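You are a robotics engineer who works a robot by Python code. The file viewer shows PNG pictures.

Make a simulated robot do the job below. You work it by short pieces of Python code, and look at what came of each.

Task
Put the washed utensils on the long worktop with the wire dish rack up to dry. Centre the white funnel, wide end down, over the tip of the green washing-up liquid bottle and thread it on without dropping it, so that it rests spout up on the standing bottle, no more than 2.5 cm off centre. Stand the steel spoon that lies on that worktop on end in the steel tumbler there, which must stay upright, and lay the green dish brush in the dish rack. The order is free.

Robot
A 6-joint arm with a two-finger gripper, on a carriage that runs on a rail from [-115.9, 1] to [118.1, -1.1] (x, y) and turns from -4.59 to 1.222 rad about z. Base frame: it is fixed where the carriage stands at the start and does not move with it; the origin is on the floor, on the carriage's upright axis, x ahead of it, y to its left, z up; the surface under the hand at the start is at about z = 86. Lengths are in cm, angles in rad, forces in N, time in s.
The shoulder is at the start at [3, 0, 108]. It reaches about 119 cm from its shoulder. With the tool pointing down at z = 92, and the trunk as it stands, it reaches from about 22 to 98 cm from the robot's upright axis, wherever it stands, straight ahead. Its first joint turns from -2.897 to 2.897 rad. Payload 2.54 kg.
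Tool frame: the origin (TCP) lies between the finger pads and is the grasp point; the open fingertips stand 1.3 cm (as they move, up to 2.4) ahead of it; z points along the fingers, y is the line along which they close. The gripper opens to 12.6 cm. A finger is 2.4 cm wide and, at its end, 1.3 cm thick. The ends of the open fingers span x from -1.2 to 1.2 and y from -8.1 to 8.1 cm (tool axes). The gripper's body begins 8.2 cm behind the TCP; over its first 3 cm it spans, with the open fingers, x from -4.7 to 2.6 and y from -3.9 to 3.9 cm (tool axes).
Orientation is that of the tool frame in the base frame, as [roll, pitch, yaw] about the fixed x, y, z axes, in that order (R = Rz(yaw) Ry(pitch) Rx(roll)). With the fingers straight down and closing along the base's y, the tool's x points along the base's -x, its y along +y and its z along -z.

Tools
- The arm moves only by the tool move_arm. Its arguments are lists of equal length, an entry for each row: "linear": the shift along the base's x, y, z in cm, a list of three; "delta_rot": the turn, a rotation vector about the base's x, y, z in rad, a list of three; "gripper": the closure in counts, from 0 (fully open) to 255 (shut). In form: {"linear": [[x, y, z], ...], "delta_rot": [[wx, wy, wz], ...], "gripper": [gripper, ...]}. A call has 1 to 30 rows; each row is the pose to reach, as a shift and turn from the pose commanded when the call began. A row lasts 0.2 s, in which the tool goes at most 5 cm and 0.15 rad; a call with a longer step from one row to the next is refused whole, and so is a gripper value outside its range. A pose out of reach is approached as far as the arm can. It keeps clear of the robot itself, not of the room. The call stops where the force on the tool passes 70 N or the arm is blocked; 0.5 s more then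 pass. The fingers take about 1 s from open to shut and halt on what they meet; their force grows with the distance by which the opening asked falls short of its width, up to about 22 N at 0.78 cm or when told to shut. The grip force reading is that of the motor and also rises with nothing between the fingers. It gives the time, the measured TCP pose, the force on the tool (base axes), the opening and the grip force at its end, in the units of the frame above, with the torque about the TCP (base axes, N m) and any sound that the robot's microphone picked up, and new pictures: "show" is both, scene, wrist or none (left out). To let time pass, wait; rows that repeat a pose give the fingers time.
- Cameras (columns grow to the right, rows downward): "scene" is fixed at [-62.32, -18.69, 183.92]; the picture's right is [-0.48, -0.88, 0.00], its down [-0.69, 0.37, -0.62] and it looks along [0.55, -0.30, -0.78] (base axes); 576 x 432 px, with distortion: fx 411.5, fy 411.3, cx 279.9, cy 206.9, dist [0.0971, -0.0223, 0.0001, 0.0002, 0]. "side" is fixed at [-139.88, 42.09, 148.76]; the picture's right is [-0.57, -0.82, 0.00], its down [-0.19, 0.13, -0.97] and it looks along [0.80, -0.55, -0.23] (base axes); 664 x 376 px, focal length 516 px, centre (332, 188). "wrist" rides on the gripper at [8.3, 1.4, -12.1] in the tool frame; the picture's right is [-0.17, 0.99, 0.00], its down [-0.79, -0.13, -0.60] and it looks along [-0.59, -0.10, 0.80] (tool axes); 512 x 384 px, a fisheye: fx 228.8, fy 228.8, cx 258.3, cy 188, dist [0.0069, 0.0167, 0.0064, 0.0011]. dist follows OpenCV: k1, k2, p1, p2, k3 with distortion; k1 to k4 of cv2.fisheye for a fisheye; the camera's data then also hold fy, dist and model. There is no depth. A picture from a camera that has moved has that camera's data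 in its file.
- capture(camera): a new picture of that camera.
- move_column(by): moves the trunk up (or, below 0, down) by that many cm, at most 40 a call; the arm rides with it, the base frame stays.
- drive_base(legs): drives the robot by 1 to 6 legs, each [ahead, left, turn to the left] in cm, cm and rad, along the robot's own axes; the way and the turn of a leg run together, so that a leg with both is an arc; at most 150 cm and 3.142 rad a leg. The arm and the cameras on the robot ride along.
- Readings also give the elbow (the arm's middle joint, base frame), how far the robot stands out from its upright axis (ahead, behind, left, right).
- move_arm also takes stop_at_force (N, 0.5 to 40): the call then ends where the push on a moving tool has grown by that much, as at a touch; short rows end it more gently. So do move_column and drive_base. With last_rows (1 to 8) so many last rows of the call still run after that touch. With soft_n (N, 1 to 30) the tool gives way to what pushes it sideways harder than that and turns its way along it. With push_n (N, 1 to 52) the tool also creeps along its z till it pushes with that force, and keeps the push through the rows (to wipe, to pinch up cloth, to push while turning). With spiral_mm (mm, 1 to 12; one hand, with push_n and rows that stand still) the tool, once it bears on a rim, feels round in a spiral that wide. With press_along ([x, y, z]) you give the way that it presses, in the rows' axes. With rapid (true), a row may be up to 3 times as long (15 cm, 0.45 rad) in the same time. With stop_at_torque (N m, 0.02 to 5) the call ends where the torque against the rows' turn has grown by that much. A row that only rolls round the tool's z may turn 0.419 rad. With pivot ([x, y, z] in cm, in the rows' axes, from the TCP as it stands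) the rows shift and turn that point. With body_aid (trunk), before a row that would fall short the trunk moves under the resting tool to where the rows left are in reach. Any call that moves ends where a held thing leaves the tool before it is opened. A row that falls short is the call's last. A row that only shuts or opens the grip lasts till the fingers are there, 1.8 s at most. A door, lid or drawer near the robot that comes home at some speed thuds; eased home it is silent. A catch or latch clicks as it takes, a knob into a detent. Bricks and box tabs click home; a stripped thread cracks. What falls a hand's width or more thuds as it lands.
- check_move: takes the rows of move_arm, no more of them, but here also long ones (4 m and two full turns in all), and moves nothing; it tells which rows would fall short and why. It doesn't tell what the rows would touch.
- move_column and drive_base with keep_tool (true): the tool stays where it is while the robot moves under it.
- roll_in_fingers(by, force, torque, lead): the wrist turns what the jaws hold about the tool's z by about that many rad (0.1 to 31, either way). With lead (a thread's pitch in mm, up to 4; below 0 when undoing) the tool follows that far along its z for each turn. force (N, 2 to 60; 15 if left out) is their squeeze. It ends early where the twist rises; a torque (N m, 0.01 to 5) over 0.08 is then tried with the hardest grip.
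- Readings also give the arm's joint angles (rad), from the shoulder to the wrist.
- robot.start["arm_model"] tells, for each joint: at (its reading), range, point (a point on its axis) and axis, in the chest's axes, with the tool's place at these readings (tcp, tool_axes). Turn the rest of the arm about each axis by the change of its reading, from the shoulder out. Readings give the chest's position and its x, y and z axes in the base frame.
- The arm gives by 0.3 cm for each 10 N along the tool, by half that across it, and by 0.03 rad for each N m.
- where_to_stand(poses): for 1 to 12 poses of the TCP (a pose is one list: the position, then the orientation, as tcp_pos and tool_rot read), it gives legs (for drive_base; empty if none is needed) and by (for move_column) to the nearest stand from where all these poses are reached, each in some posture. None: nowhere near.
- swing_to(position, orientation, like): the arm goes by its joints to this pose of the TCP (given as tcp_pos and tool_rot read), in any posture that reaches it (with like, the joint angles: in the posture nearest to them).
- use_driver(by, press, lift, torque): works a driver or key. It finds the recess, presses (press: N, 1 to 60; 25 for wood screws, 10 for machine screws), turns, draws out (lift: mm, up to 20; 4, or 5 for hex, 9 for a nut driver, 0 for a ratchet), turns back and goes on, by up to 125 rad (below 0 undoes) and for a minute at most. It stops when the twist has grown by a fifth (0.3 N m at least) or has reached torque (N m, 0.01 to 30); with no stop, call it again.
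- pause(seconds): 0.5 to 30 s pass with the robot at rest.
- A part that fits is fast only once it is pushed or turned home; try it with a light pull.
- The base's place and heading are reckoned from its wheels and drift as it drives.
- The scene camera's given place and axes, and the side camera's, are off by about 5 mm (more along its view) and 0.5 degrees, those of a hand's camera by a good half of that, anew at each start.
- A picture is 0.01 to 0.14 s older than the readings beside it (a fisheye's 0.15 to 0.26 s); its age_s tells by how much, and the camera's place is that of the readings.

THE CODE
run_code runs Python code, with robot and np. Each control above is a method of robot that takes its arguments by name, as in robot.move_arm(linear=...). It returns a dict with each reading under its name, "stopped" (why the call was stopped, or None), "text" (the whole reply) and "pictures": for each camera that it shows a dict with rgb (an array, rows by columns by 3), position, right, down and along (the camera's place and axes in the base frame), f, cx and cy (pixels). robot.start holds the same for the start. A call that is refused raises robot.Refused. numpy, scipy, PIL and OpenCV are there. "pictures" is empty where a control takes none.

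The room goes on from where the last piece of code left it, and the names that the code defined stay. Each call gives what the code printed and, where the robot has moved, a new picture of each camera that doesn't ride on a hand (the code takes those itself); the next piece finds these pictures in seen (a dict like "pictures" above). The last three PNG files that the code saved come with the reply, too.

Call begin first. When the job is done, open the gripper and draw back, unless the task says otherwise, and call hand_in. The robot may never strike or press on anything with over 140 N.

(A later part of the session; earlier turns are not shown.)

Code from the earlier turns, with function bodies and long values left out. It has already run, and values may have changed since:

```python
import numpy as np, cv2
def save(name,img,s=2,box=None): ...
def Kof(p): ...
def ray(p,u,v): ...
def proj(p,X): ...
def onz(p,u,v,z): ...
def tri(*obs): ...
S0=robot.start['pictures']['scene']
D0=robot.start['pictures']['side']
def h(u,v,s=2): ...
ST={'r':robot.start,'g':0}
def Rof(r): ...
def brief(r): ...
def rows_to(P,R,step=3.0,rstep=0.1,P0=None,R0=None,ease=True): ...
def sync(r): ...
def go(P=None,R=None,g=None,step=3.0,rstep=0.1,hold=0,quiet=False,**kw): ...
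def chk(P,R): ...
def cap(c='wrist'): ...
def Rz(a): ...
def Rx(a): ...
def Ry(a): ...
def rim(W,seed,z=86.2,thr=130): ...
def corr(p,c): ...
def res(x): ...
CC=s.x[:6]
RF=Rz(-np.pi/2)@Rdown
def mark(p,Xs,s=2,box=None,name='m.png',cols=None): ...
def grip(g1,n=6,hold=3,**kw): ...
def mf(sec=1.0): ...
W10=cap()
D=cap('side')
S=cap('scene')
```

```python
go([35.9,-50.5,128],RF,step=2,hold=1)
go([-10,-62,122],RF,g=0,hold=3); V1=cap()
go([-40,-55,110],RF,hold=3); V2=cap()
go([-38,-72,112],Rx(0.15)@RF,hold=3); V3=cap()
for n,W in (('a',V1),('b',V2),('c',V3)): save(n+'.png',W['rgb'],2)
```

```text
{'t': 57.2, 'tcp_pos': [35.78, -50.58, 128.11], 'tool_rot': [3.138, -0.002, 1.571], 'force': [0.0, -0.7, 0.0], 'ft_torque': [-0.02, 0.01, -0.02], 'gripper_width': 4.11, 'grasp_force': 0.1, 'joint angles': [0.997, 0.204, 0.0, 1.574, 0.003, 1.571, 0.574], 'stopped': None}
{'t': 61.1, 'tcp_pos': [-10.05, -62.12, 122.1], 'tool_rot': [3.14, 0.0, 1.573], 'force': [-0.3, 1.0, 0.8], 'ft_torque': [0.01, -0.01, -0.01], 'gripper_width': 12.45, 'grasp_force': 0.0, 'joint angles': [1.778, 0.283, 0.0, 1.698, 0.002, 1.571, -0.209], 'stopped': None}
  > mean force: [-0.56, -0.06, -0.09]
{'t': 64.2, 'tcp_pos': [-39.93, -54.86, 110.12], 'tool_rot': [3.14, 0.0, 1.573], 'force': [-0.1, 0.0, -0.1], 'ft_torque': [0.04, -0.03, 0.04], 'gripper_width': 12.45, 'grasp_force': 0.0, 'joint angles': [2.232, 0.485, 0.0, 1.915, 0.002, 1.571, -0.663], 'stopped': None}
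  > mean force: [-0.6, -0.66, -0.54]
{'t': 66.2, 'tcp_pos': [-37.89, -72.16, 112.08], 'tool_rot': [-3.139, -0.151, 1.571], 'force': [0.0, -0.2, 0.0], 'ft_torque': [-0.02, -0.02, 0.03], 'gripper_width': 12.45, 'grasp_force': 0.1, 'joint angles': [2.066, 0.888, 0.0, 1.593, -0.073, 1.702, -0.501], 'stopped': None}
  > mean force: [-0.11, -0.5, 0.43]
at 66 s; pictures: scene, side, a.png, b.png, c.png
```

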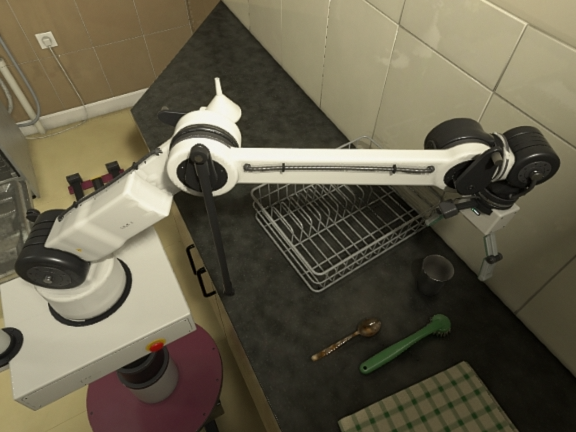

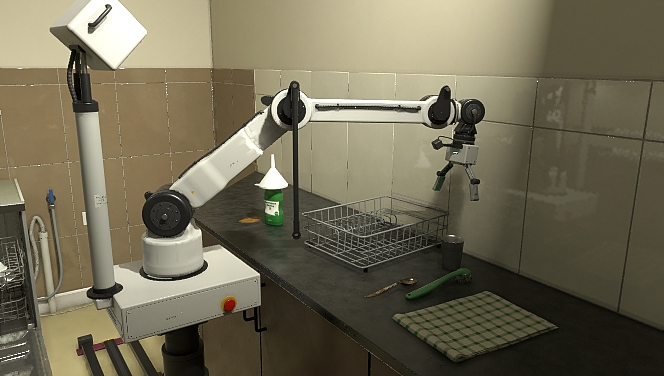

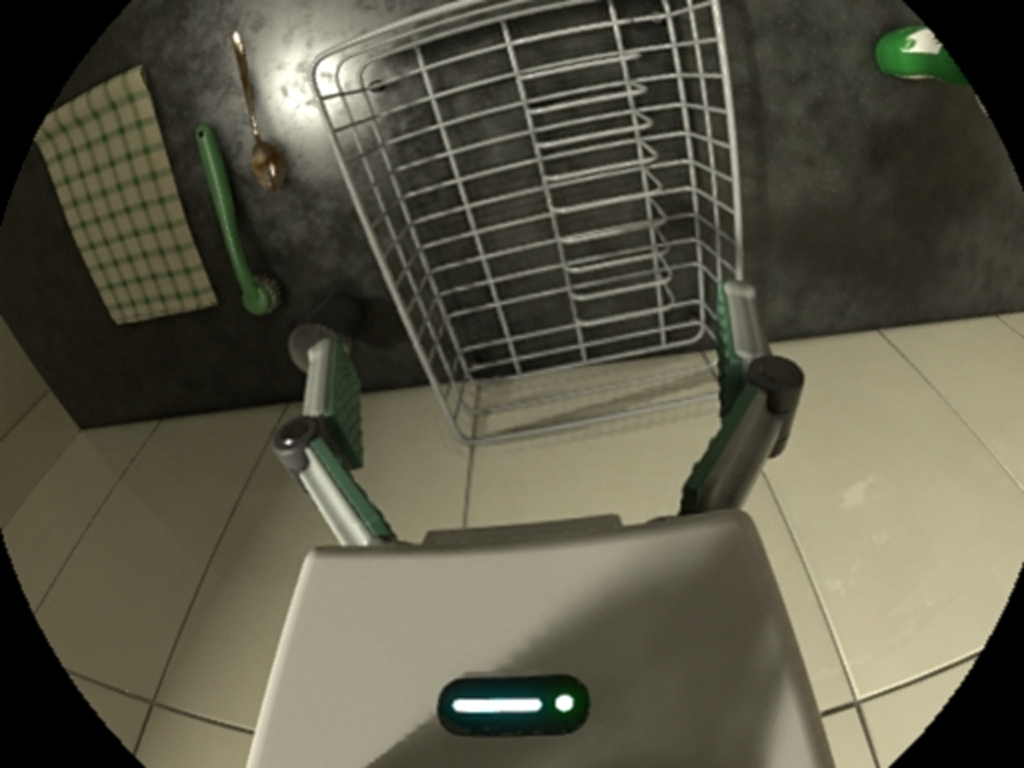

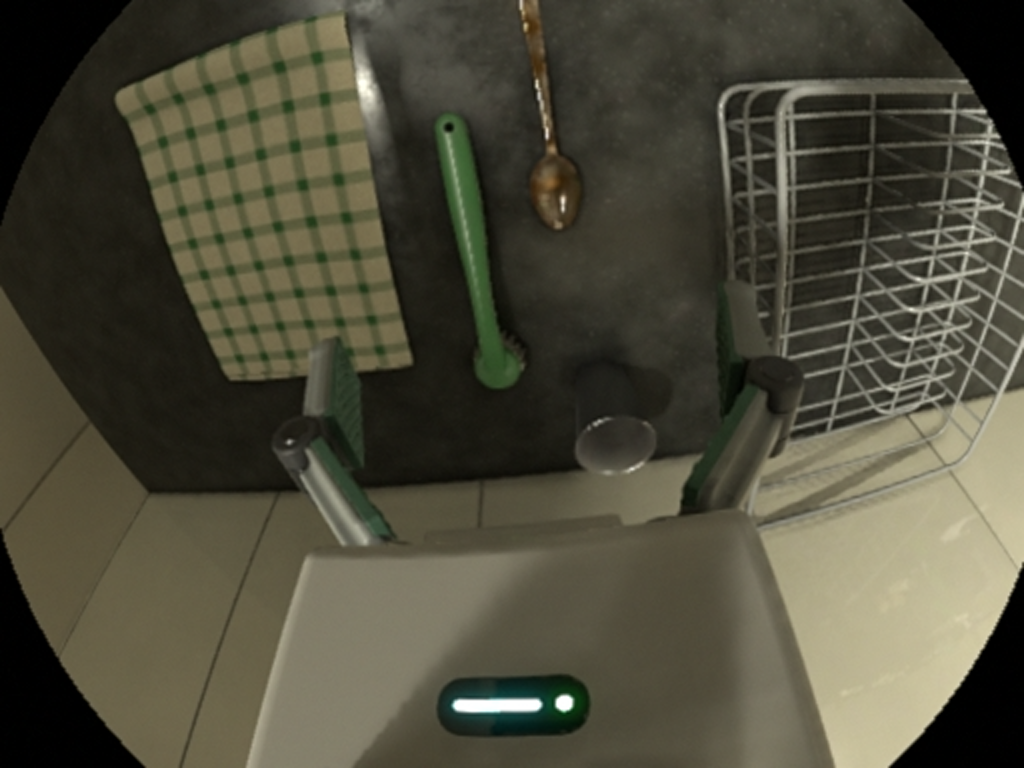

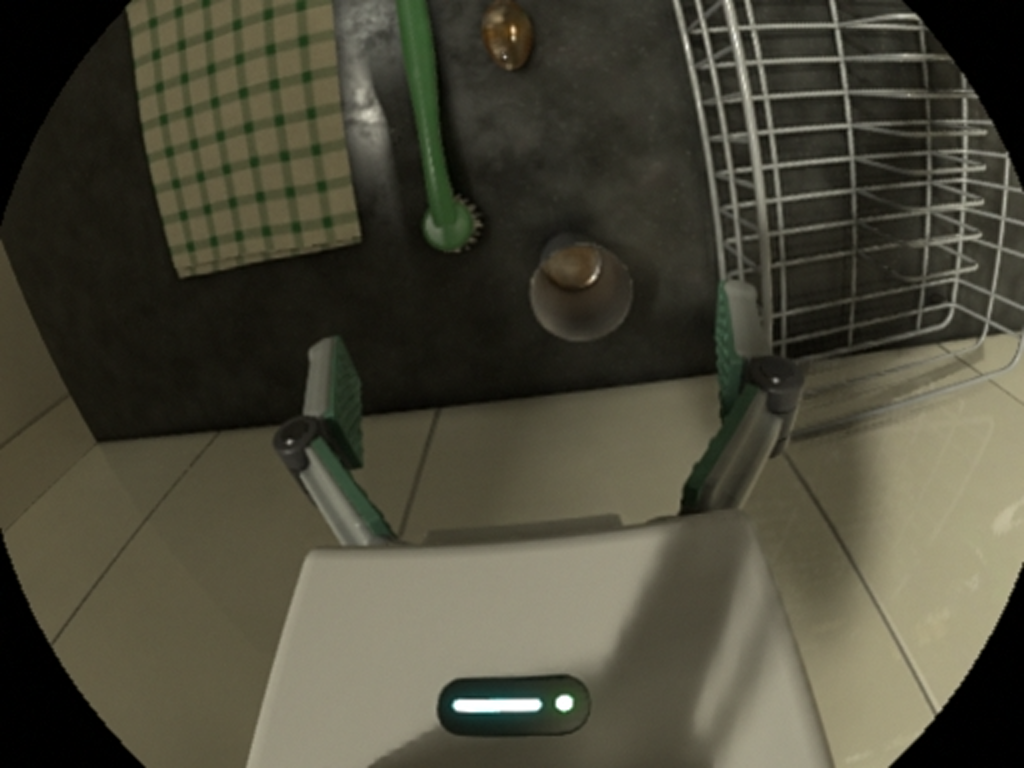

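```python
go([-38,-55,112],RF,hold=1)
r=robot.move_column(by=14,keep_tool=True); print(r['text']); sync(r)
go([-37,-48,102],RF,hold=3); V4=cap()
go([-44,-62,102],RF,hold=3); V5=cap()
print(ST['r']['elbow'])
for n,W in (('a',V4),('b',V5)): save(n+'.png',W['rgb'],2)
```

```text
{'t': 67.8, 'tcp_pos': [-37.9, -55.09, 112.01], 'tool_rot': [-3.137, 0.002, 1.574], 'force': [0.5, -0.2, -0.1], 'ft_torque': [-0.02, 0.04, -0.03], 'gripper_width': 12.45, 'grasp_force': 0.0, 'joint angles': [2.21, 0.445, 0.0, 1.883, -0.002, 1.567, -0.639], 'stopped': None}
t: 70.4
tcp_pos: [-38.05, -55.12, 111.92]
tool_rot: [-3.139, -0.002, 1.572]
force: [0.1, -0.1, 0.6]
ft_torque: [-0.03, 0.0, 0.02]
gripper_width: 12.45
grasp_force: 0.0
joint angles: [2.21, 0.585, 0.0, 2.176, -0.003, 1.569, -0.639]
elbow: [-11.44, -19.96, 159.0]
trunk travel left (down, up): [-44.0, 5.0]
robot x, y, heading: [0.33, -0.02, 0.003]
stands out: [141.2, 139.0, 26.8, 60.4]
chest position: [-0.04, 0.02, 121.57]
chest axes: [[1.0, 0.0, 0.0], [0.0, 1.0, 0.0001], [0.0, -0.0001, 1.0]]
{'t': 72.4, 'tcp_pos': [-36.91, -47.8, 102.1], 'tool_rot': [3.139, 0.003, 1.571], 'force': [-0.4, 0.4, 0.7], 'ft_torque': [0.01, -0.02, -0.02], 'gripper_width': 12.47, 'grasp_force': 0.1, 'joint angles': [2.267, 0.63, 0.0, 2.461, 0.005, 1.571, -0.698], 'stopped': None}
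  > mean force: [0.39, 0.39, -0.23]
{'t': 74.3, 'tcp_pos': [-43.92, -61.92, 102.13], 'tool_rot': [3.137, 0.003, 1.571], 'force': [0.3, 0.6, 0.2], 'ft_torque': [0.04, 0.02, 0.04], 'gripper_width': 12.49, 'grasp_force': 0.1, 'joint angles': [2.22, 0.88, 0.0, 2.206, 0.007, 1.571, -0.651], 'stopped': None}
  > mean force: [-0.47, -0.86, 0.31]
[-17.7, -27.48, 150.41]
at 74 s; pictures: scene, side, a.png, b.png
```

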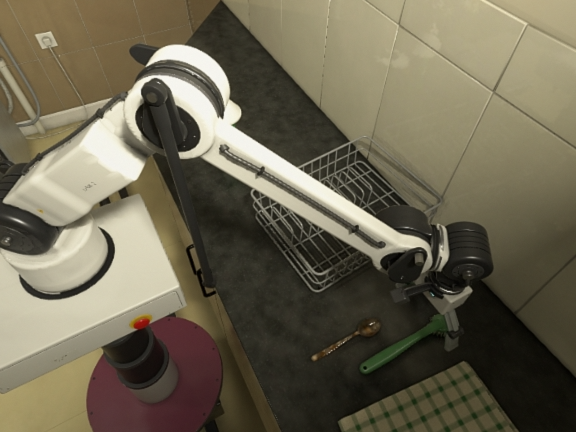

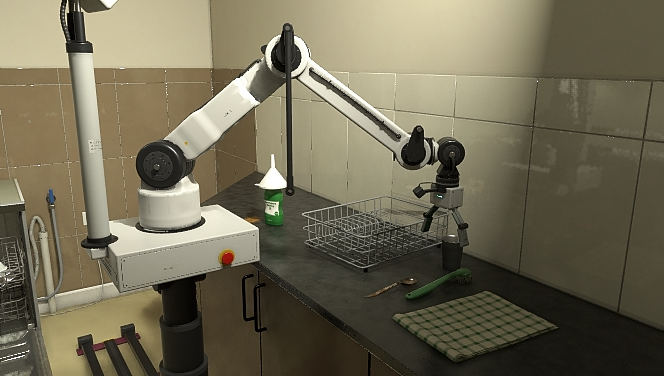

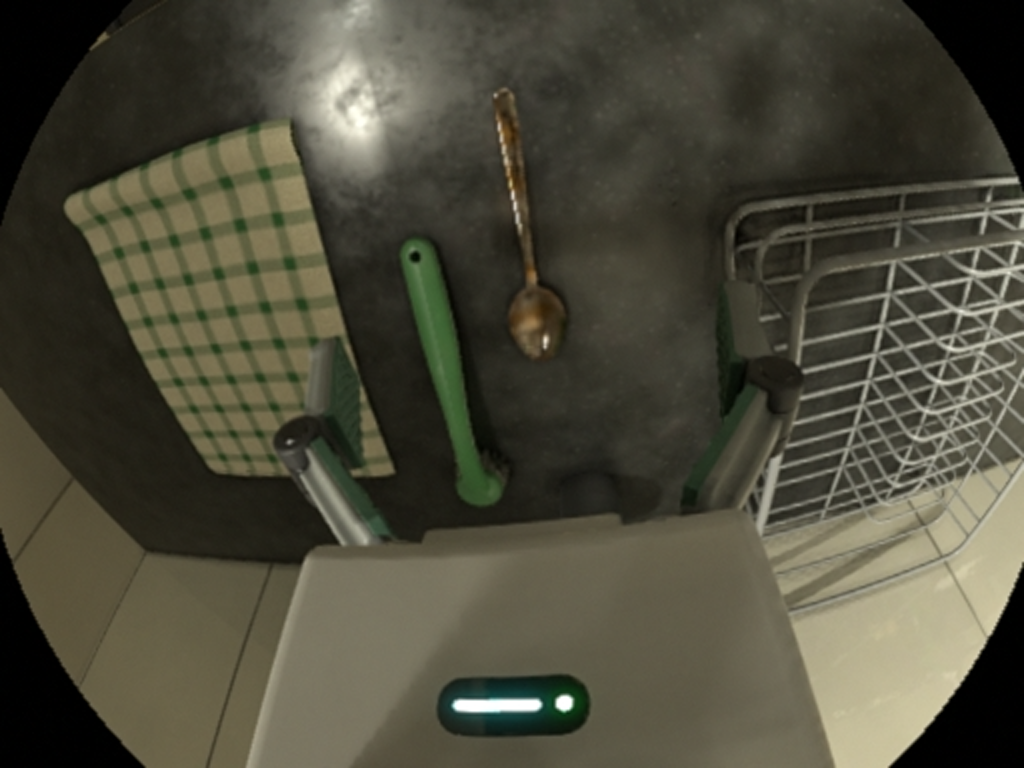

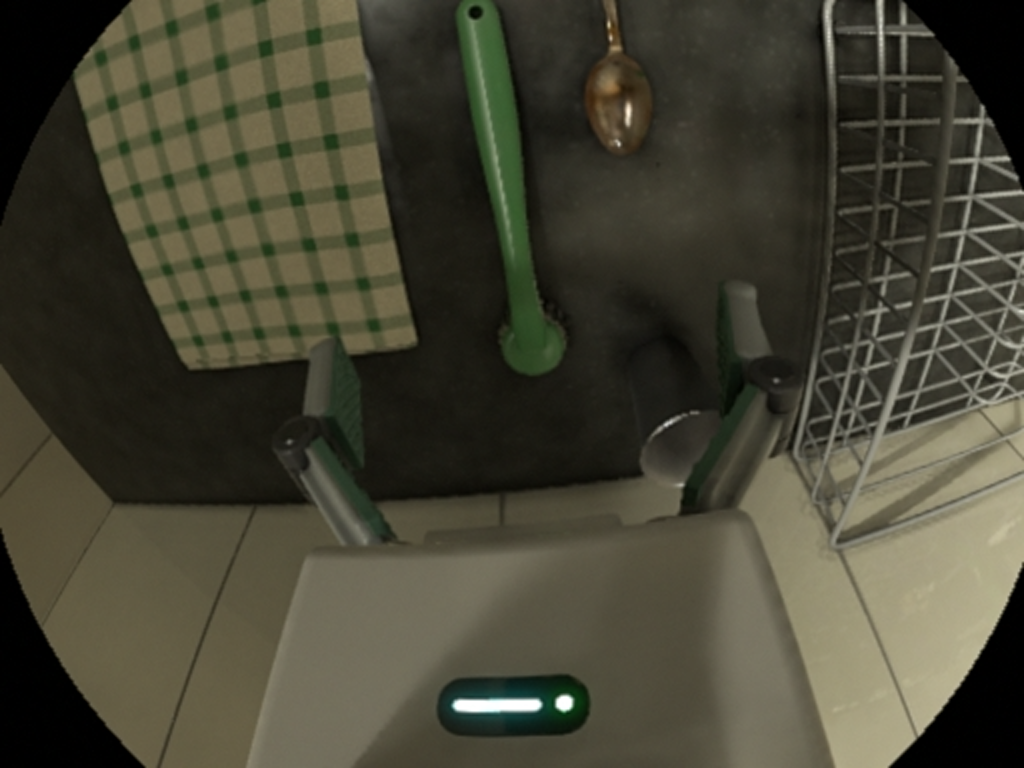

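```python
def T(*o): return tri(*[(corr(W,CC),*h(u,v)) for W,u,v in o])
print('brush hole',T((V1,202,133),(V2,449,127),(V4,415,257),(V5,476,12)))
print('brush head top',T((V1,256,300),(V2,497,368),(V3,447,229),(V4,480,487),(V5,533,347)))
print('spoon end',T((V1,236,33),(V4,504,91)), tri((corr(V1,CC),*h(236,33)),(corr(V4,CC),*h(504,91)),(S0,*h(625,717))))
print('spoon tip',T((V1,274,190),(V2,558,230),(V3,511,70),(V4,541,360),(V5,622,155)))
print('spoon neck',T((V1,258,141),(V2,552,153),(V4,532,285),(V5,616,52)))
print('towel c',T((V1,216,304),(V2,412,364),(V3,361,241),(V4,394,473),(V5,417,345)))
print('towel c2',T((V1,141,66),(V2,345,14),(V4,291,121)))
print('tumbler',T((V2,615,445),(V3,581,291)))
for z in (94.5,95,95.5,96):
    for W,pp in ((V2,[(575,449),(656,440),(612,416),(618,474)]),(V3,[(530,293),(633,289),(578,241),(584,341)])):
        Q=np.array([onz(corr(W,CC),*h(*q),z) for q in pp]); print(z,Q.mean(0),np.linalg.norm(Q[0]-Q[1]),np.linalg.norm(Q[2]-Q[3]))
for q in [(500,494),(700,475),(200,505)]: print('wall',onz(corr(V5,CC),*h(*q),85.8))
# rack
for nm,q in dict(top_nl=(318,62),top_fl=(466,444)).items(): print(nm,onz(corr(V1,CC),*h(*q),98))
for nm,q in dict(b_nl=(362,66),b_fl=(474,379),b_fr=(704,340),w1n=(415,45),w1f=(519,372),w2n=(503,20),w2f=(585,359)).items(): print(nm,[onz(corr(V1,CC),*h(*q),z) for z in (87.5,88)])
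save('a.png',D0['rgb'],6,(350,225,490,310))
save('b.png',S0['rgb'],6,(300,245,470,385))
save('c.png',V1['rgb'],4,(140,0,390,240))
```

```text
brush hole (array([-44.29, -49.  ,  87.12]), array([0.12, 0.11, 0.12, 0.04]))
brush head top (array([-44.64, -70.34,  88.66]), array([0.17, 0.13, 0.23, 0.1 , 0.16]))
spoon end (array([-36.77, -39.95,  85.91]), array([0.03, 0.03])) (array([-36.74, -40.34,  86.49]), array([0.4 , 0.38, 0.71]))
spoon tip (array([-37.41, -58.51,  87.24]), array([0.2 , 0.19, 0.15, 0.06, 0.05]))
spoon neck (array([-37.15, -52.35,  87.45]), array([0.06, 0.1 , 0.03, 0.03]))
towel c (array([-53.32, -70.18,  86.2 ]), array([0.19, 0.12, 0.18, 0.03, 0.1 ]))
towel c2 (array([-50.16, -38.24,  86.33]), array([0.17, 0.14, 0.15]))
tumbler (array([-35.  , -75.52,  94.98]), array([0.09, 0.09]))
94.5 [-34.98 -76.16  94.5 ] 7.32043233298911 7.6136321737405055
94.5 [-34.84 -75.74  94.5 ] 7.415659294861326 7.57397442217082
95 [-35.04 -75.62  95.  ] 7.189514186330308 7.477470459761402
95 [-34.87 -75.57  95.  ] 7.296512297760993 7.4522837844763705
95.5 [-35.11 -75.09  95.5 ] 7.058596039671498 7.341308745782269
95.5 [-34.91 -75.4   95.5 ] 7.1773653006606555 7.330593146781937
96 [-35.18 -74.56  96.  ] 6.927677893012695 7.205147031803165
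96 [-34.94 -75.24  96.  ] 7.058218303560315 7.208902509087488
wall [-50.53 -88.93  85.8 ]
wall [-29.99 -90.29  85.8 ]
wall [-90.29 -88.22  85.8 ]
top_nl [-23.63 -48.17  98.  ]
top_fl [-21.   -89.04  98.  ]
b_nl [array([-23.51, -48.54,  87.5 ]), array([-23.35, -48.59,  88.  ])]
b_fl [array([-20.56, -87.79,  87.5 ]), array([-20.44, -87.43,  88.  ])]
b_fr [array([  9.63, -86.54,  87.5 ]), array([  9.43, -86.18,  88.  ])]
w1n [array([-17.92, -47.95,  87.5 ]), array([-17.83, -48.  ,  88.  ])]
w1f [array([-14.62, -87.65,  87.5 ]), array([-14.56, -87.29,  88.  ])]
w2n [array([ -9.34, -47.34,  87.5 ]), array([ -9.34, -47.41,  88.  ])]
w2f [array([ -6.08, -87.03,  87.5 ]), array([ -6.11, -86.67,  88.  ])]
at 74 s; pictures: a.png, b.png, c.png
```

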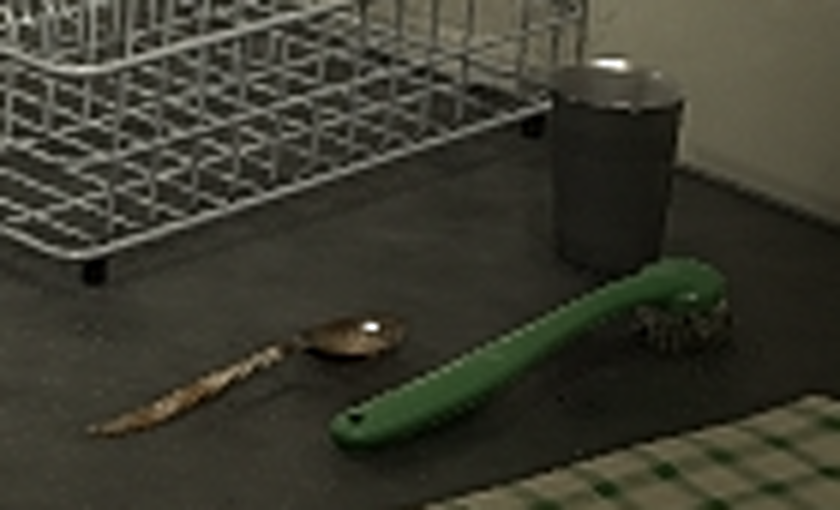

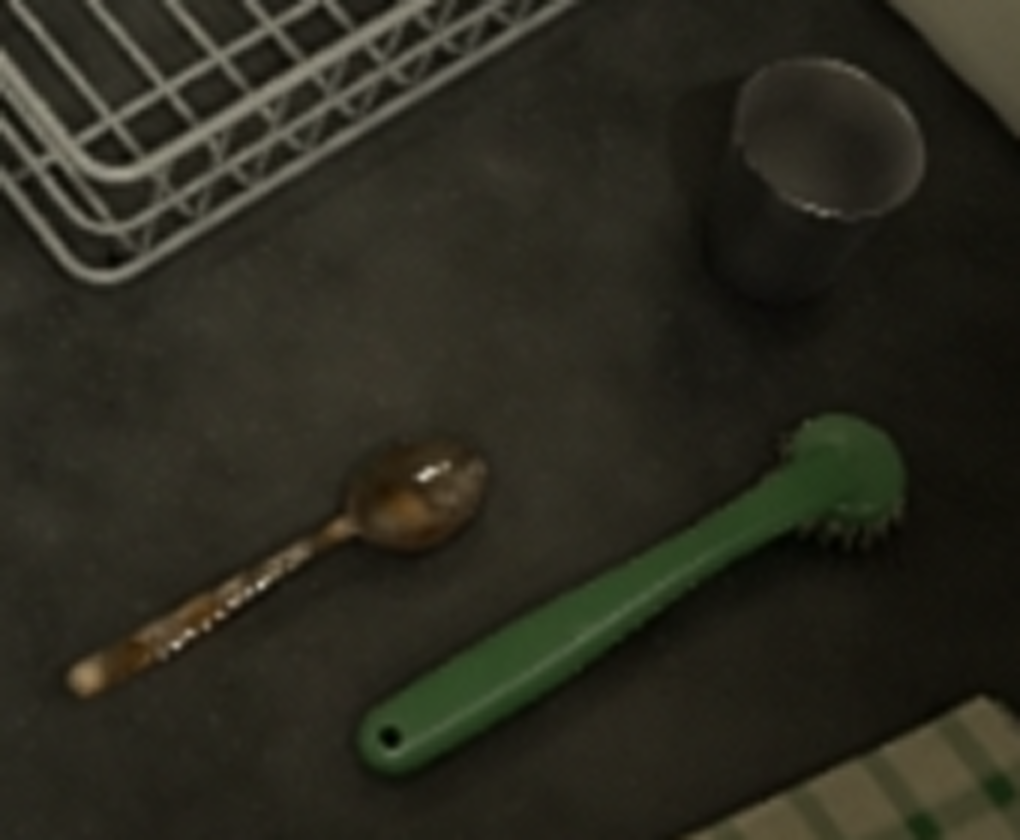

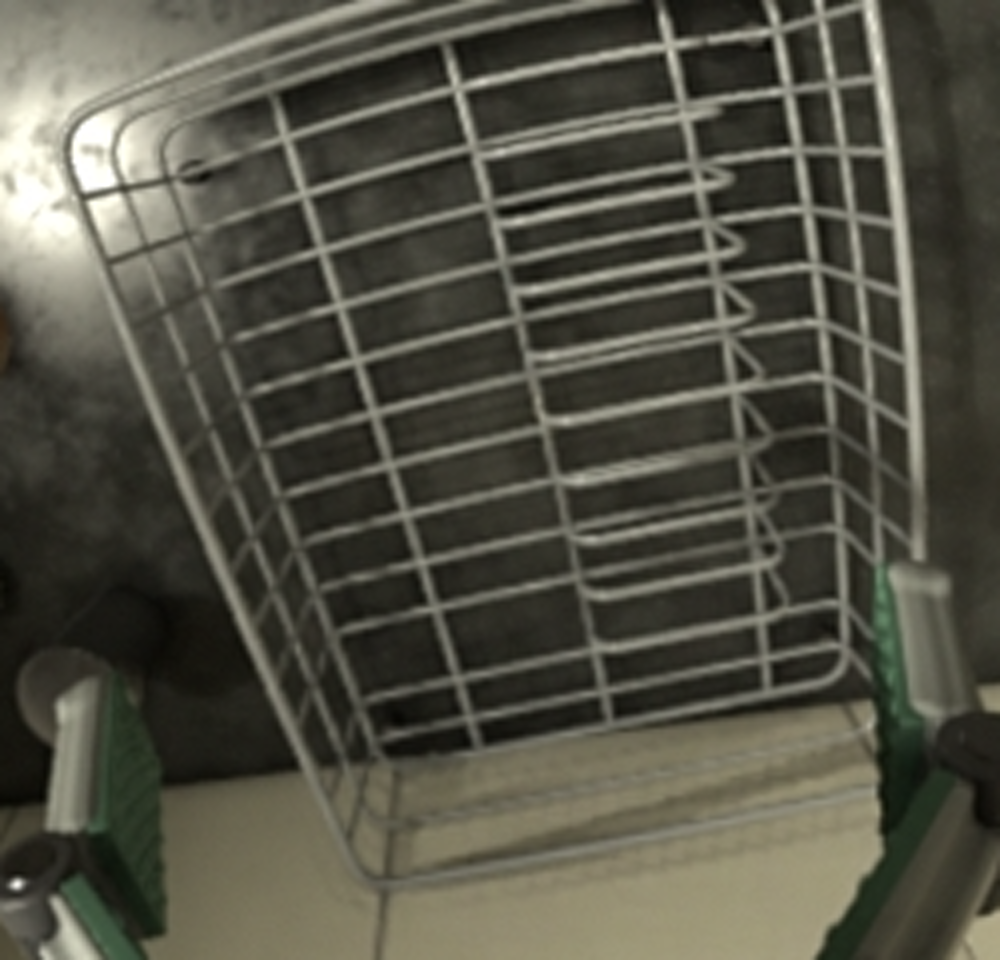

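```python
for q in [(495,120),(503,170),(512,220),(520,270)]:
    print([onz(corr(V5,CC),*h(*q),z) for z in (87.5,88.5)])
RB=Rz(-0.015)@RF
go([-44.5,-60.5,102],RB,g=150,hold=3)
go([-44.5,-60.5,93],RB,hold=3,step=2)
V6=cap(); mark(corr(V6,CC),[ST['P'],[-44.5,-60.5,88]],2,None,'a.png',[(255,0,0),(0,0,255)])
D=cap('side'); save('b.png',D['rgb'],6,(350,205,490,310))
```

```text
[array([-44.37, -55.34,  87.5 ]), array([-44.31, -55.26,  88.5 ])]
[array([-44.45, -58.36,  87.5 ]), array([-44.39, -58.17,  88.5 ])]
[array([-44.47, -61.54,  87.5 ]), array([-44.41, -61.23,  88.5 ])]
[array([-44.55, -64.95,  87.5 ]), array([-44.48, -64.51,  88.5 ])]
{'t': 75.2, 'tcp_pos': [-44.37, -60.5, 102.14], 'tool_rot': [3.138, 0.005, 1.556], 'force': [0.2, 0.9, -0.8], 'ft_torque': [0.0, 0.0, 0.06], 'gripper_width': 5.09, 'grasp_force': 0.2, 'joint angles': [2.238, 0.864, 0.0, 2.224, 0.007, 1.569, -0.651], 'stopped': None}
  > mean force: [0.18, 0.22, -0.31]
{'t': 76.9, 'tcp_pos': [-44.38, -60.4, 93.17], 'tool_rot': [3.139, 0.005, 1.556], 'force': [0.0, 0.7, -0.1], 'ft_torque': [0.0, 0.01, 0.0], 'gripper_width': 5.09, 'grasp_force': 0.1, 'joint angles': [2.238, 0.998, 0.0, 2.358, 0.007, 1.569, -0.653], 'stopped': None}
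  > mean force: [0.03, -0.05, -0.74]
at 77 s; pictures: scene, side, a.png, b.png
```

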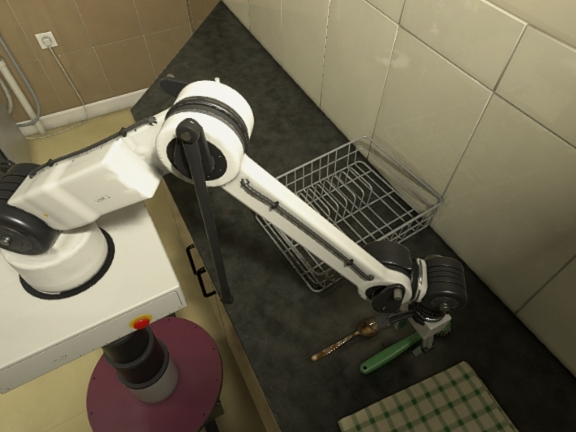

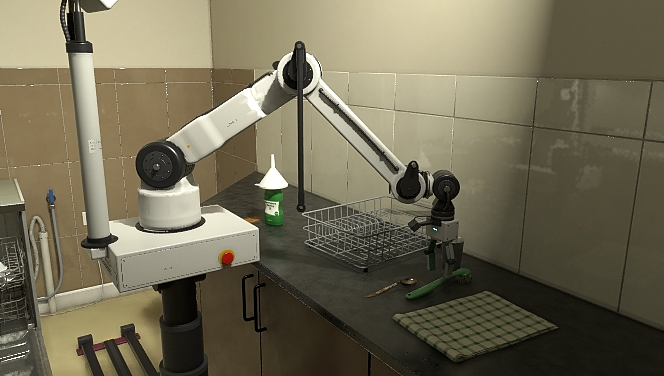

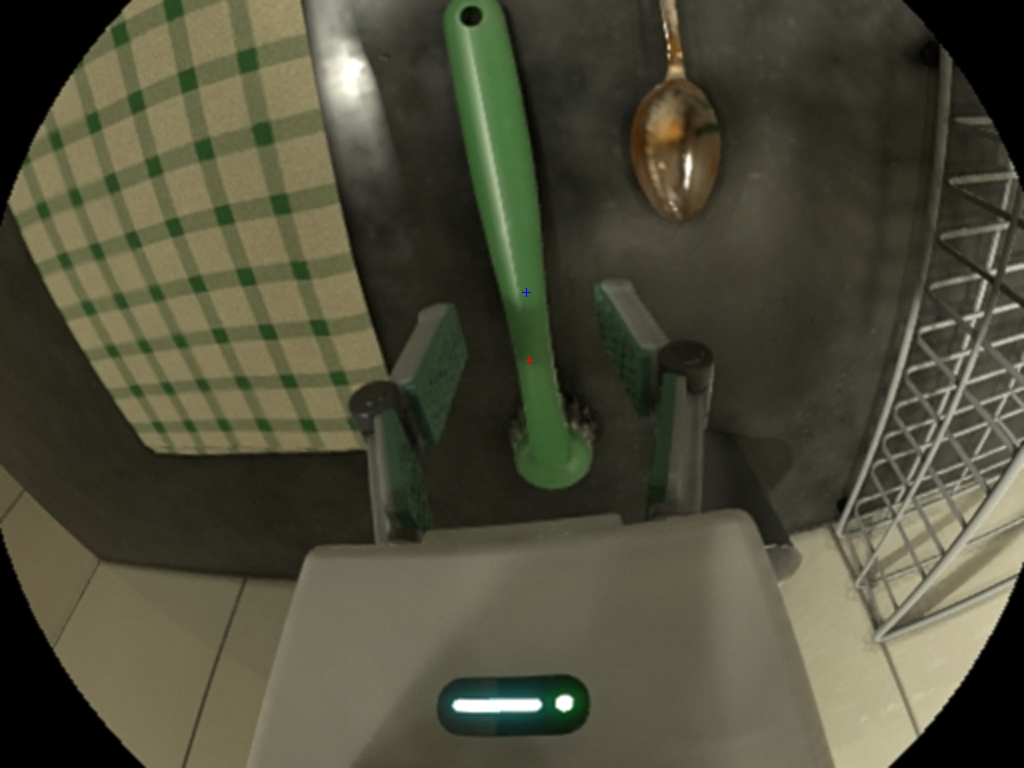

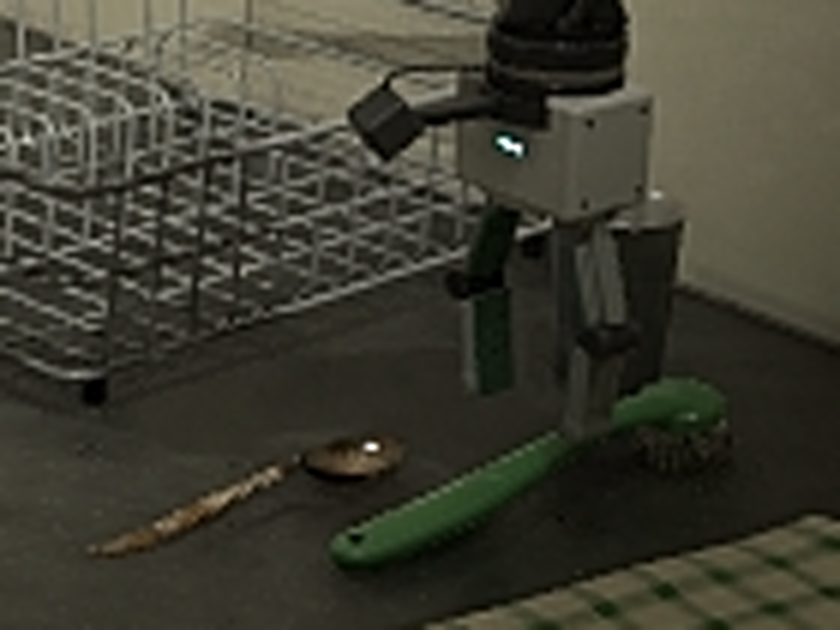

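```python
go([-44.5,-60.5,89.1],RB,hold=2,step=1,stop_at_force=4)
grip(250,n=10)
V7=cap(); save('c.png',V7['rgb'],2)
go([-44.5,-60.5,93],RB,hold=3,step=1)
V6=cap(); save('a.png',V6['rgb'],2)
D=cap('side'); save('b.png',D['rgb'],6,(350,205,490,310))
```

```text
{'t': 79.0, 'tcp_pos': [-44.4, -60.33, 89.31], 'tool_rot': [3.139, 0.005, 1.556], 'force': [-0.1, 0.4, 1.1], 'ft_torque': [-0.02, 0.0, 0.01], 'gripper_width': 5.09, 'grasp_force': 0.2, 'joint angles': [2.238, 1.063, 0.0, 2.407, 0.007, 1.569, -0.653], 'stopped': None}
  > mean force: [0.19, 0.26, -0.13]
{'t': 83.4, 'tcp_pos': [-44.41, -60.33, 89.31], 'tool_rot': [3.137, 0.006, 1.555], 'force': [-0.1, 0.7, -0.4], 'ft_torque': [-0.02, -0.05, 0.01], 'gripper_width': 1.66, 'grasp_force': 22.1, 'joint angles': [2.238, 1.063, 0.0, 2.407, 0.007, 1.569, -0.653], 'stopped': None}
  > mean force: [-0.09, -0.06, -0.07]
{'t': 84.9, 'tcp_pos': [-44.45, -60.29, 93.15], 'tool_rot': [3.137, 0.004, 1.555], 'force': [0.6, -0.4, -1.1], 'ft_torque': [0.02, 0.0, 0.03], 'gripper_width': 1.66, 'grasp_force': 21.9, 'joint angles': [2.238, 0.998, 0.0, 2.356, 0.005, 1.571, -0.653], 'stopped': None}
  > mean force: [0.42, 0.3, -0.36]
at 85 s; pictures: scene, side, c.png, a.png, b.png
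```

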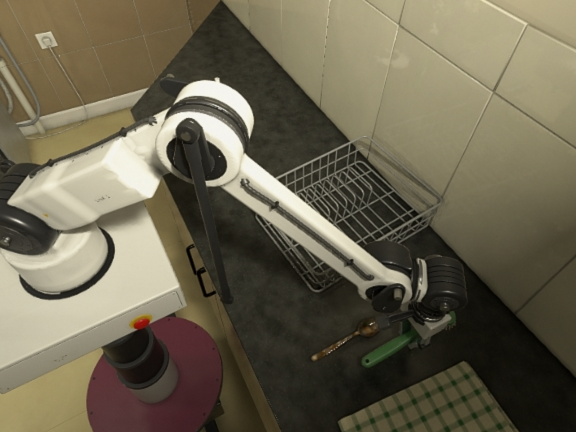

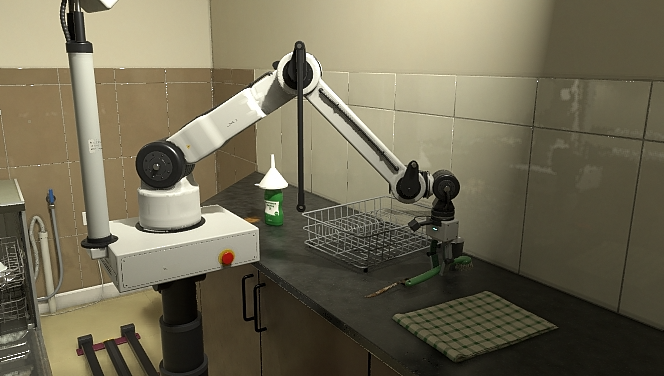

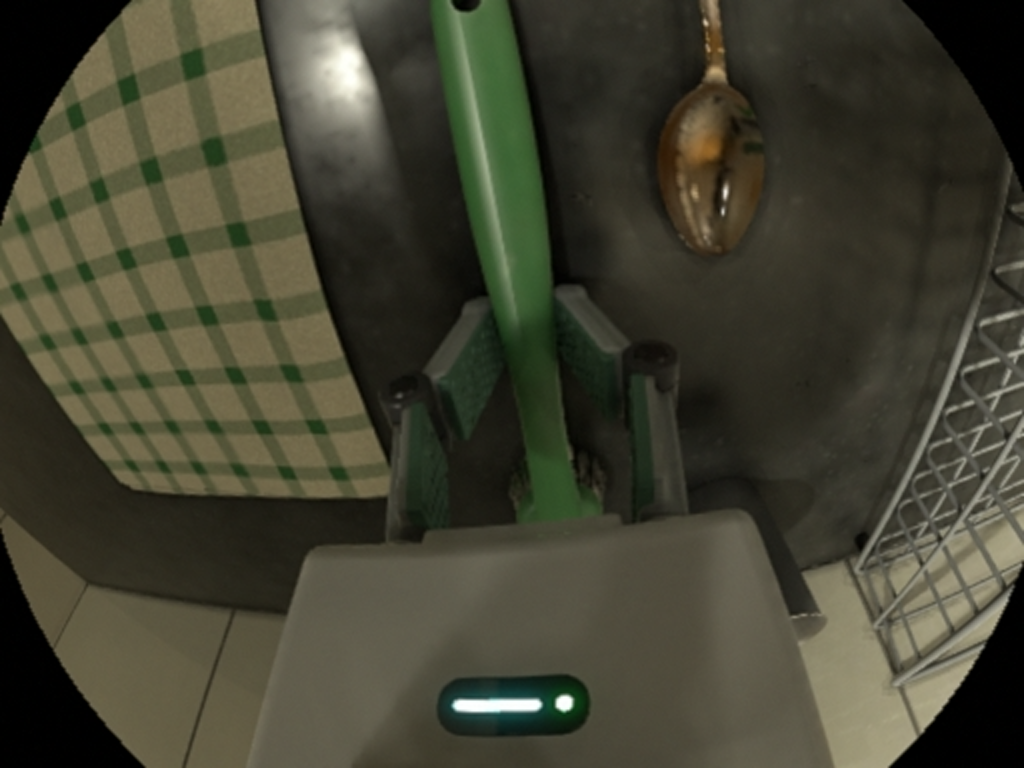

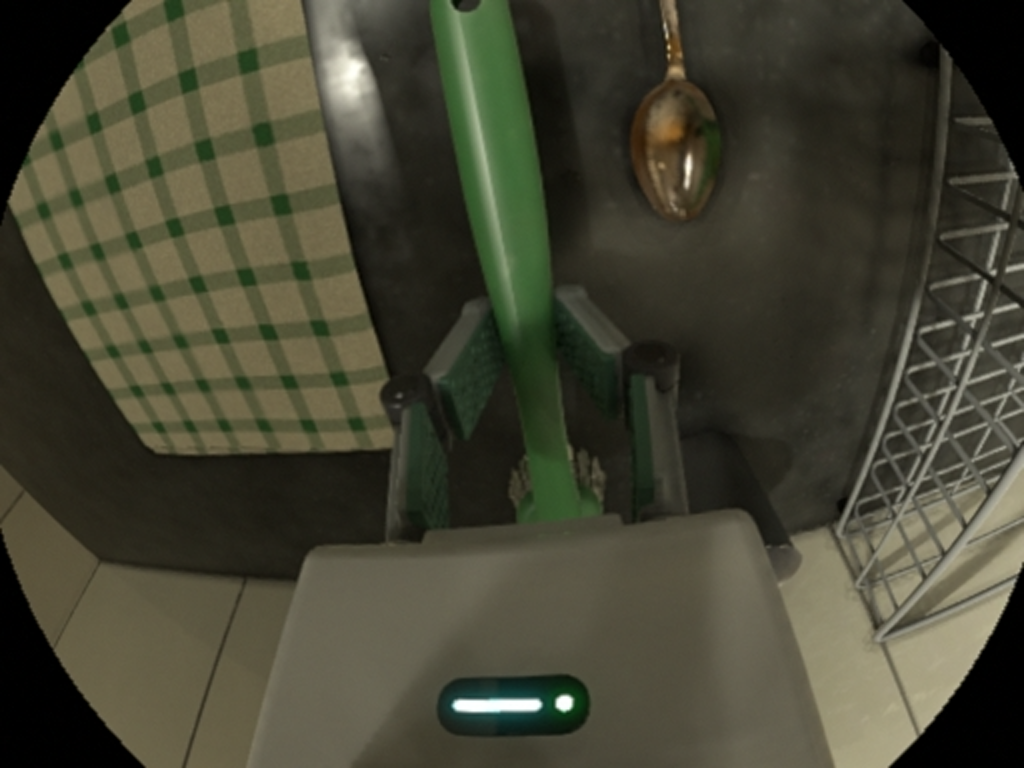

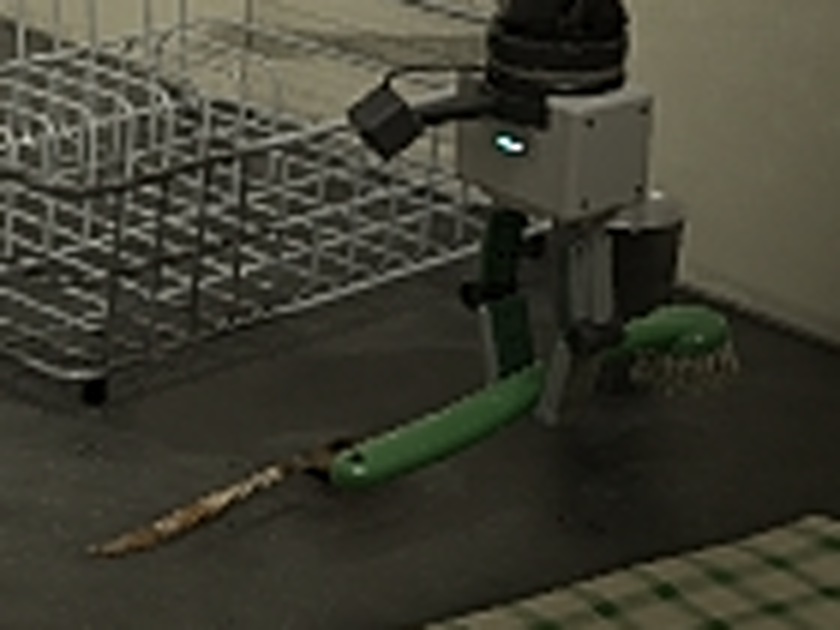

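```python
go([-44.5,-60.5,108],RB,step=2.5,hold=1)
RK=Rz(0.083)@RF
go([-14.8,-66.5,108],RK,step=2.5,hold=3)
V8=cap(); mark(corr(V8,CC),[[-14.8,-66.5,88],[-15.8,-54,88],[-13.8,-79,88]],2,None,'a.png')
D=cap('side'); save('b.png',D['rgb'],5,(290,140,470,290))
print(ST['r']['elbow'])
```

```text
{'t': 86.7, 'tcp_pos': [-44.41, -60.54, 108.01], 'tool_rot': [3.135, 0.004, 1.555], 'force': [-0.2, -0.9, 0.8], 'ft_torque': [0.02, -0.01, 0.01], 'gripper_width': 1.66, 'grasp_force': 22.3, 'joint angles': [2.238, 0.789, 0.0, 2.122, 0.005, 1.571, -0.653], 'stopped': None}
{'t': 90.0, 'tcp_pos': [-14.72, -66.58, 108.27], 'tool_rot': [3.135, 0.004, 1.649], 'force': [-0.5, -1.2, -1.3], 'ft_torque': [0.02, -0.02, -0.03], 'gripper_width': 1.66, 'grasp_force': 21.4, 'joint angles': [1.834, 0.637, 0.0, 2.248, 0.007, 1.571, -0.342], 'stopped': None}
  > mean force: [0.28, -0.23, -0.75]
[-3.98, -25.78, 157.89]
at 90 s; pictures: scene, side, a.png, b.png
```

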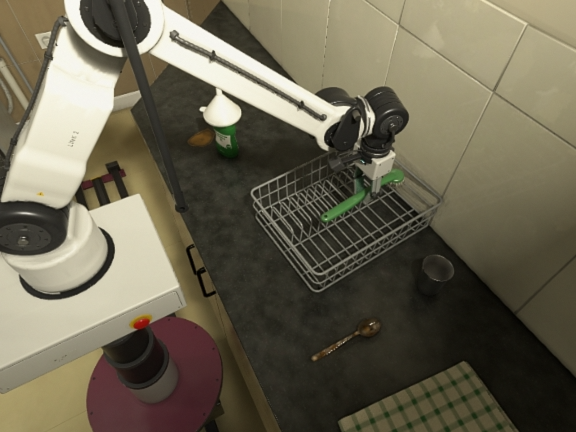

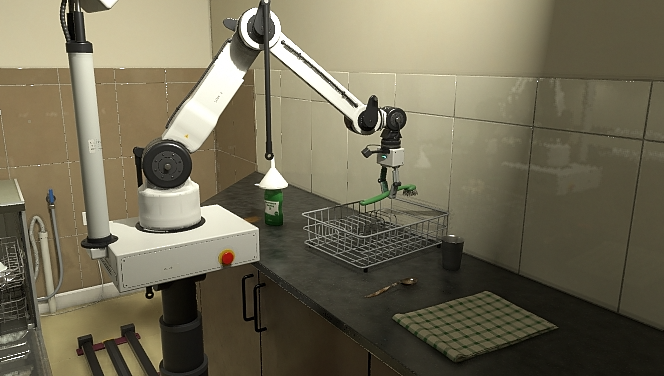

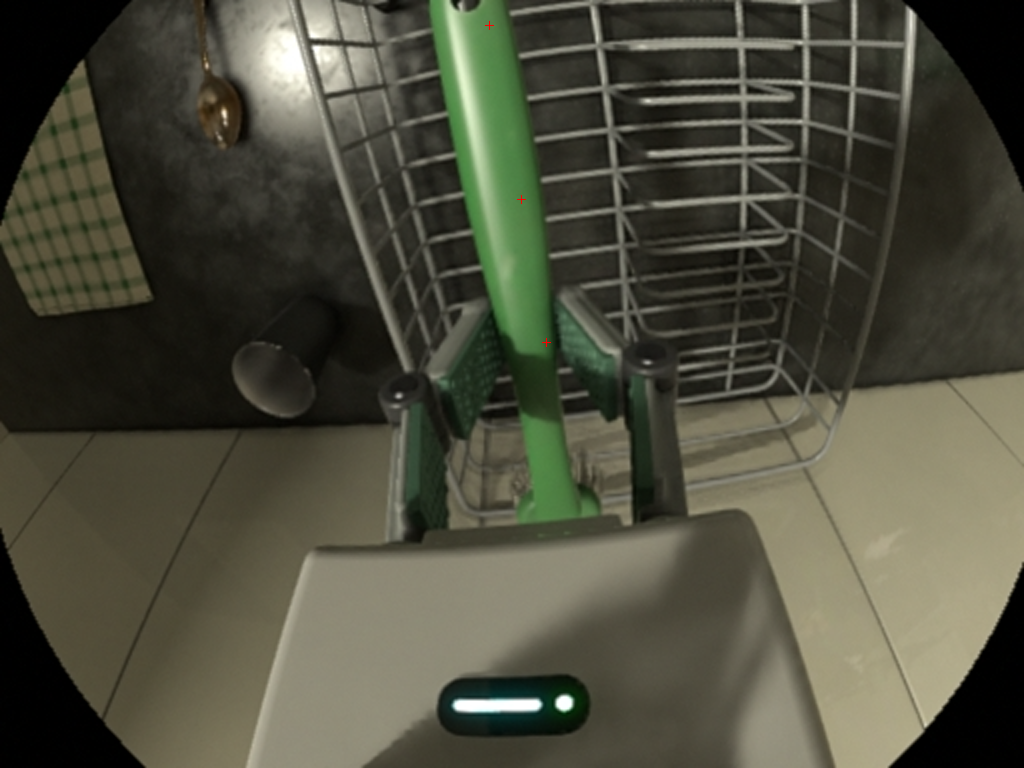

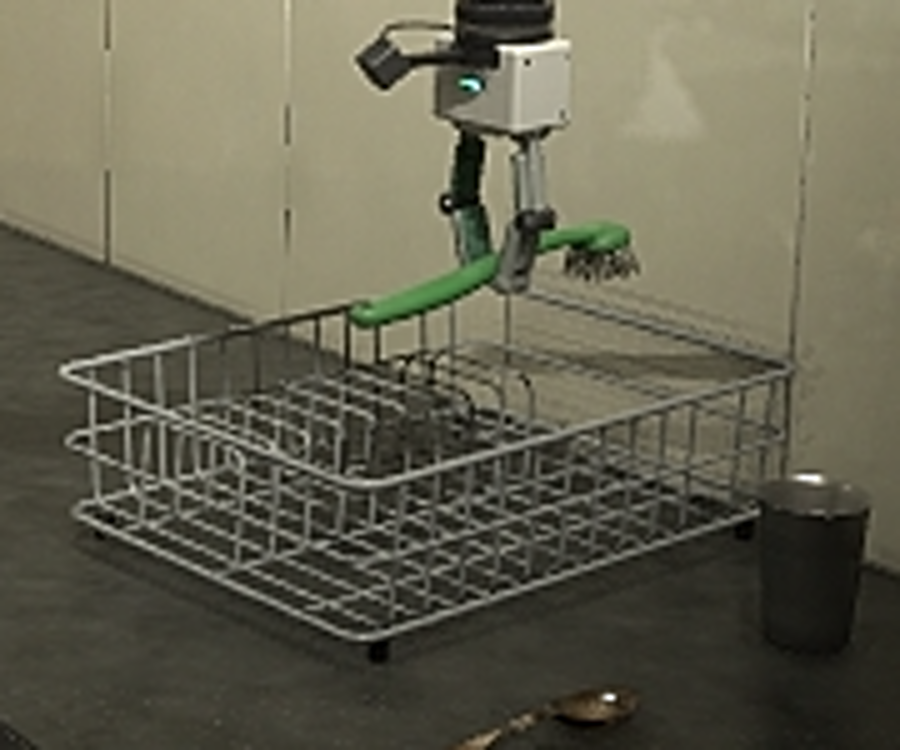

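```python
go([-14.8,-66.5,94],RK,step=2,hold=2,stop_at_force=4)
if not ST['r']['stopped']:
    go([-14.8,-66.5,90],RK,step=0.2,hold=2,stop_at_force=1.5)
print(mf(1))
V8=cap(); save('a.png',V8['rgb'],2)
D=cap('side'); save('b.png',D['rgb'],5,(290,140,470,290))
```

```text
{'t': 96.2, 'tcp_pos': [-14.69, -66.38, 94.18], 'tool_rot': [3.135, 0.004, 1.649], 'force': [0.4, 0.3, -0.4], 'ft_torque': [0.01, -0.02, -0.01], 'gripper_width': 1.66, 'grasp_force': 22.1, 'joint angles': [1.834, 0.864, 0.0, 2.499, 0.007, 1.571, -0.342], 'stopped': None}
  > mean force: [-0.27, 0.27, -0.71]
!! stopped/err stopped in row 15: the force on the tool changed by as much as was asked; the commanded pose now lies on the row's line, as far along as the tool got 1.651968522702542
t: 99.7
tcp_pos: [-14.72, -66.51, 91.65]
tool_rot: [3.135, 0.004, 1.649]
force: [-0.2, 0.2, 0.9]
ft_torque: [0.02, 0.02, -0.02]
gripper_width: 1.66
grasp_force: 21.4
joint angles: [1.834, 0.909, 0.0, 2.538, 0.007, 1.571, -0.342]
elbow: [-6.33, -34.19, 148.93]
joints allow a turn about the tool's z of: [3.316, -2.618]
trunk travel left (down, up): [-43.8, 5.2]
robot x, y, heading: [0.33, -0.02, 0.003]
stands out: [141.2, 139.0, 26.8, 71.2]
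chest position: [-0.04, 0.03, 121.56]
chest axes: [[1.0, 0.0, 0.0], [0.0, 1.0, 0.0], [0.0, 0.0, 1.0]]
stopped in row 15: the force on the tool changed by as much as was asked; the commanded pose now lies on the row's line, as far along as the tool got
{'t': 99.7, 'tcp_pos': [-14.72, -66.51, 91.65], 'tool_rot': [3.135, 0.004, 1.649], 'force': [-0.2, 0.2, 0.9], 'ft_torque': [0.02, 0.02, -0.02], 'gripper_width': 1.66, 'grasp_force': 21.4, 'joint angles': [1.834, 0.909, 0.0, 2.538, 0.007, 1.571, -0.342], 'stopped': "stopped in row 15: the force on the tool changed by as much as was asked; the commanded pose now lies on the row's line, as far along as the tool got"}
  > stopped in row 15: the force on the tool changed by as much as was asked; the commanded pose now lies on the row's line, as far along as the tool got
(array([ 0.02, -0.16,  0.07]), array([-14.72, -66.51,  91.65]), array([0.05, 0.03, 0.02]))
at 101 s; pictures: scene, side, a.png, b.png
```

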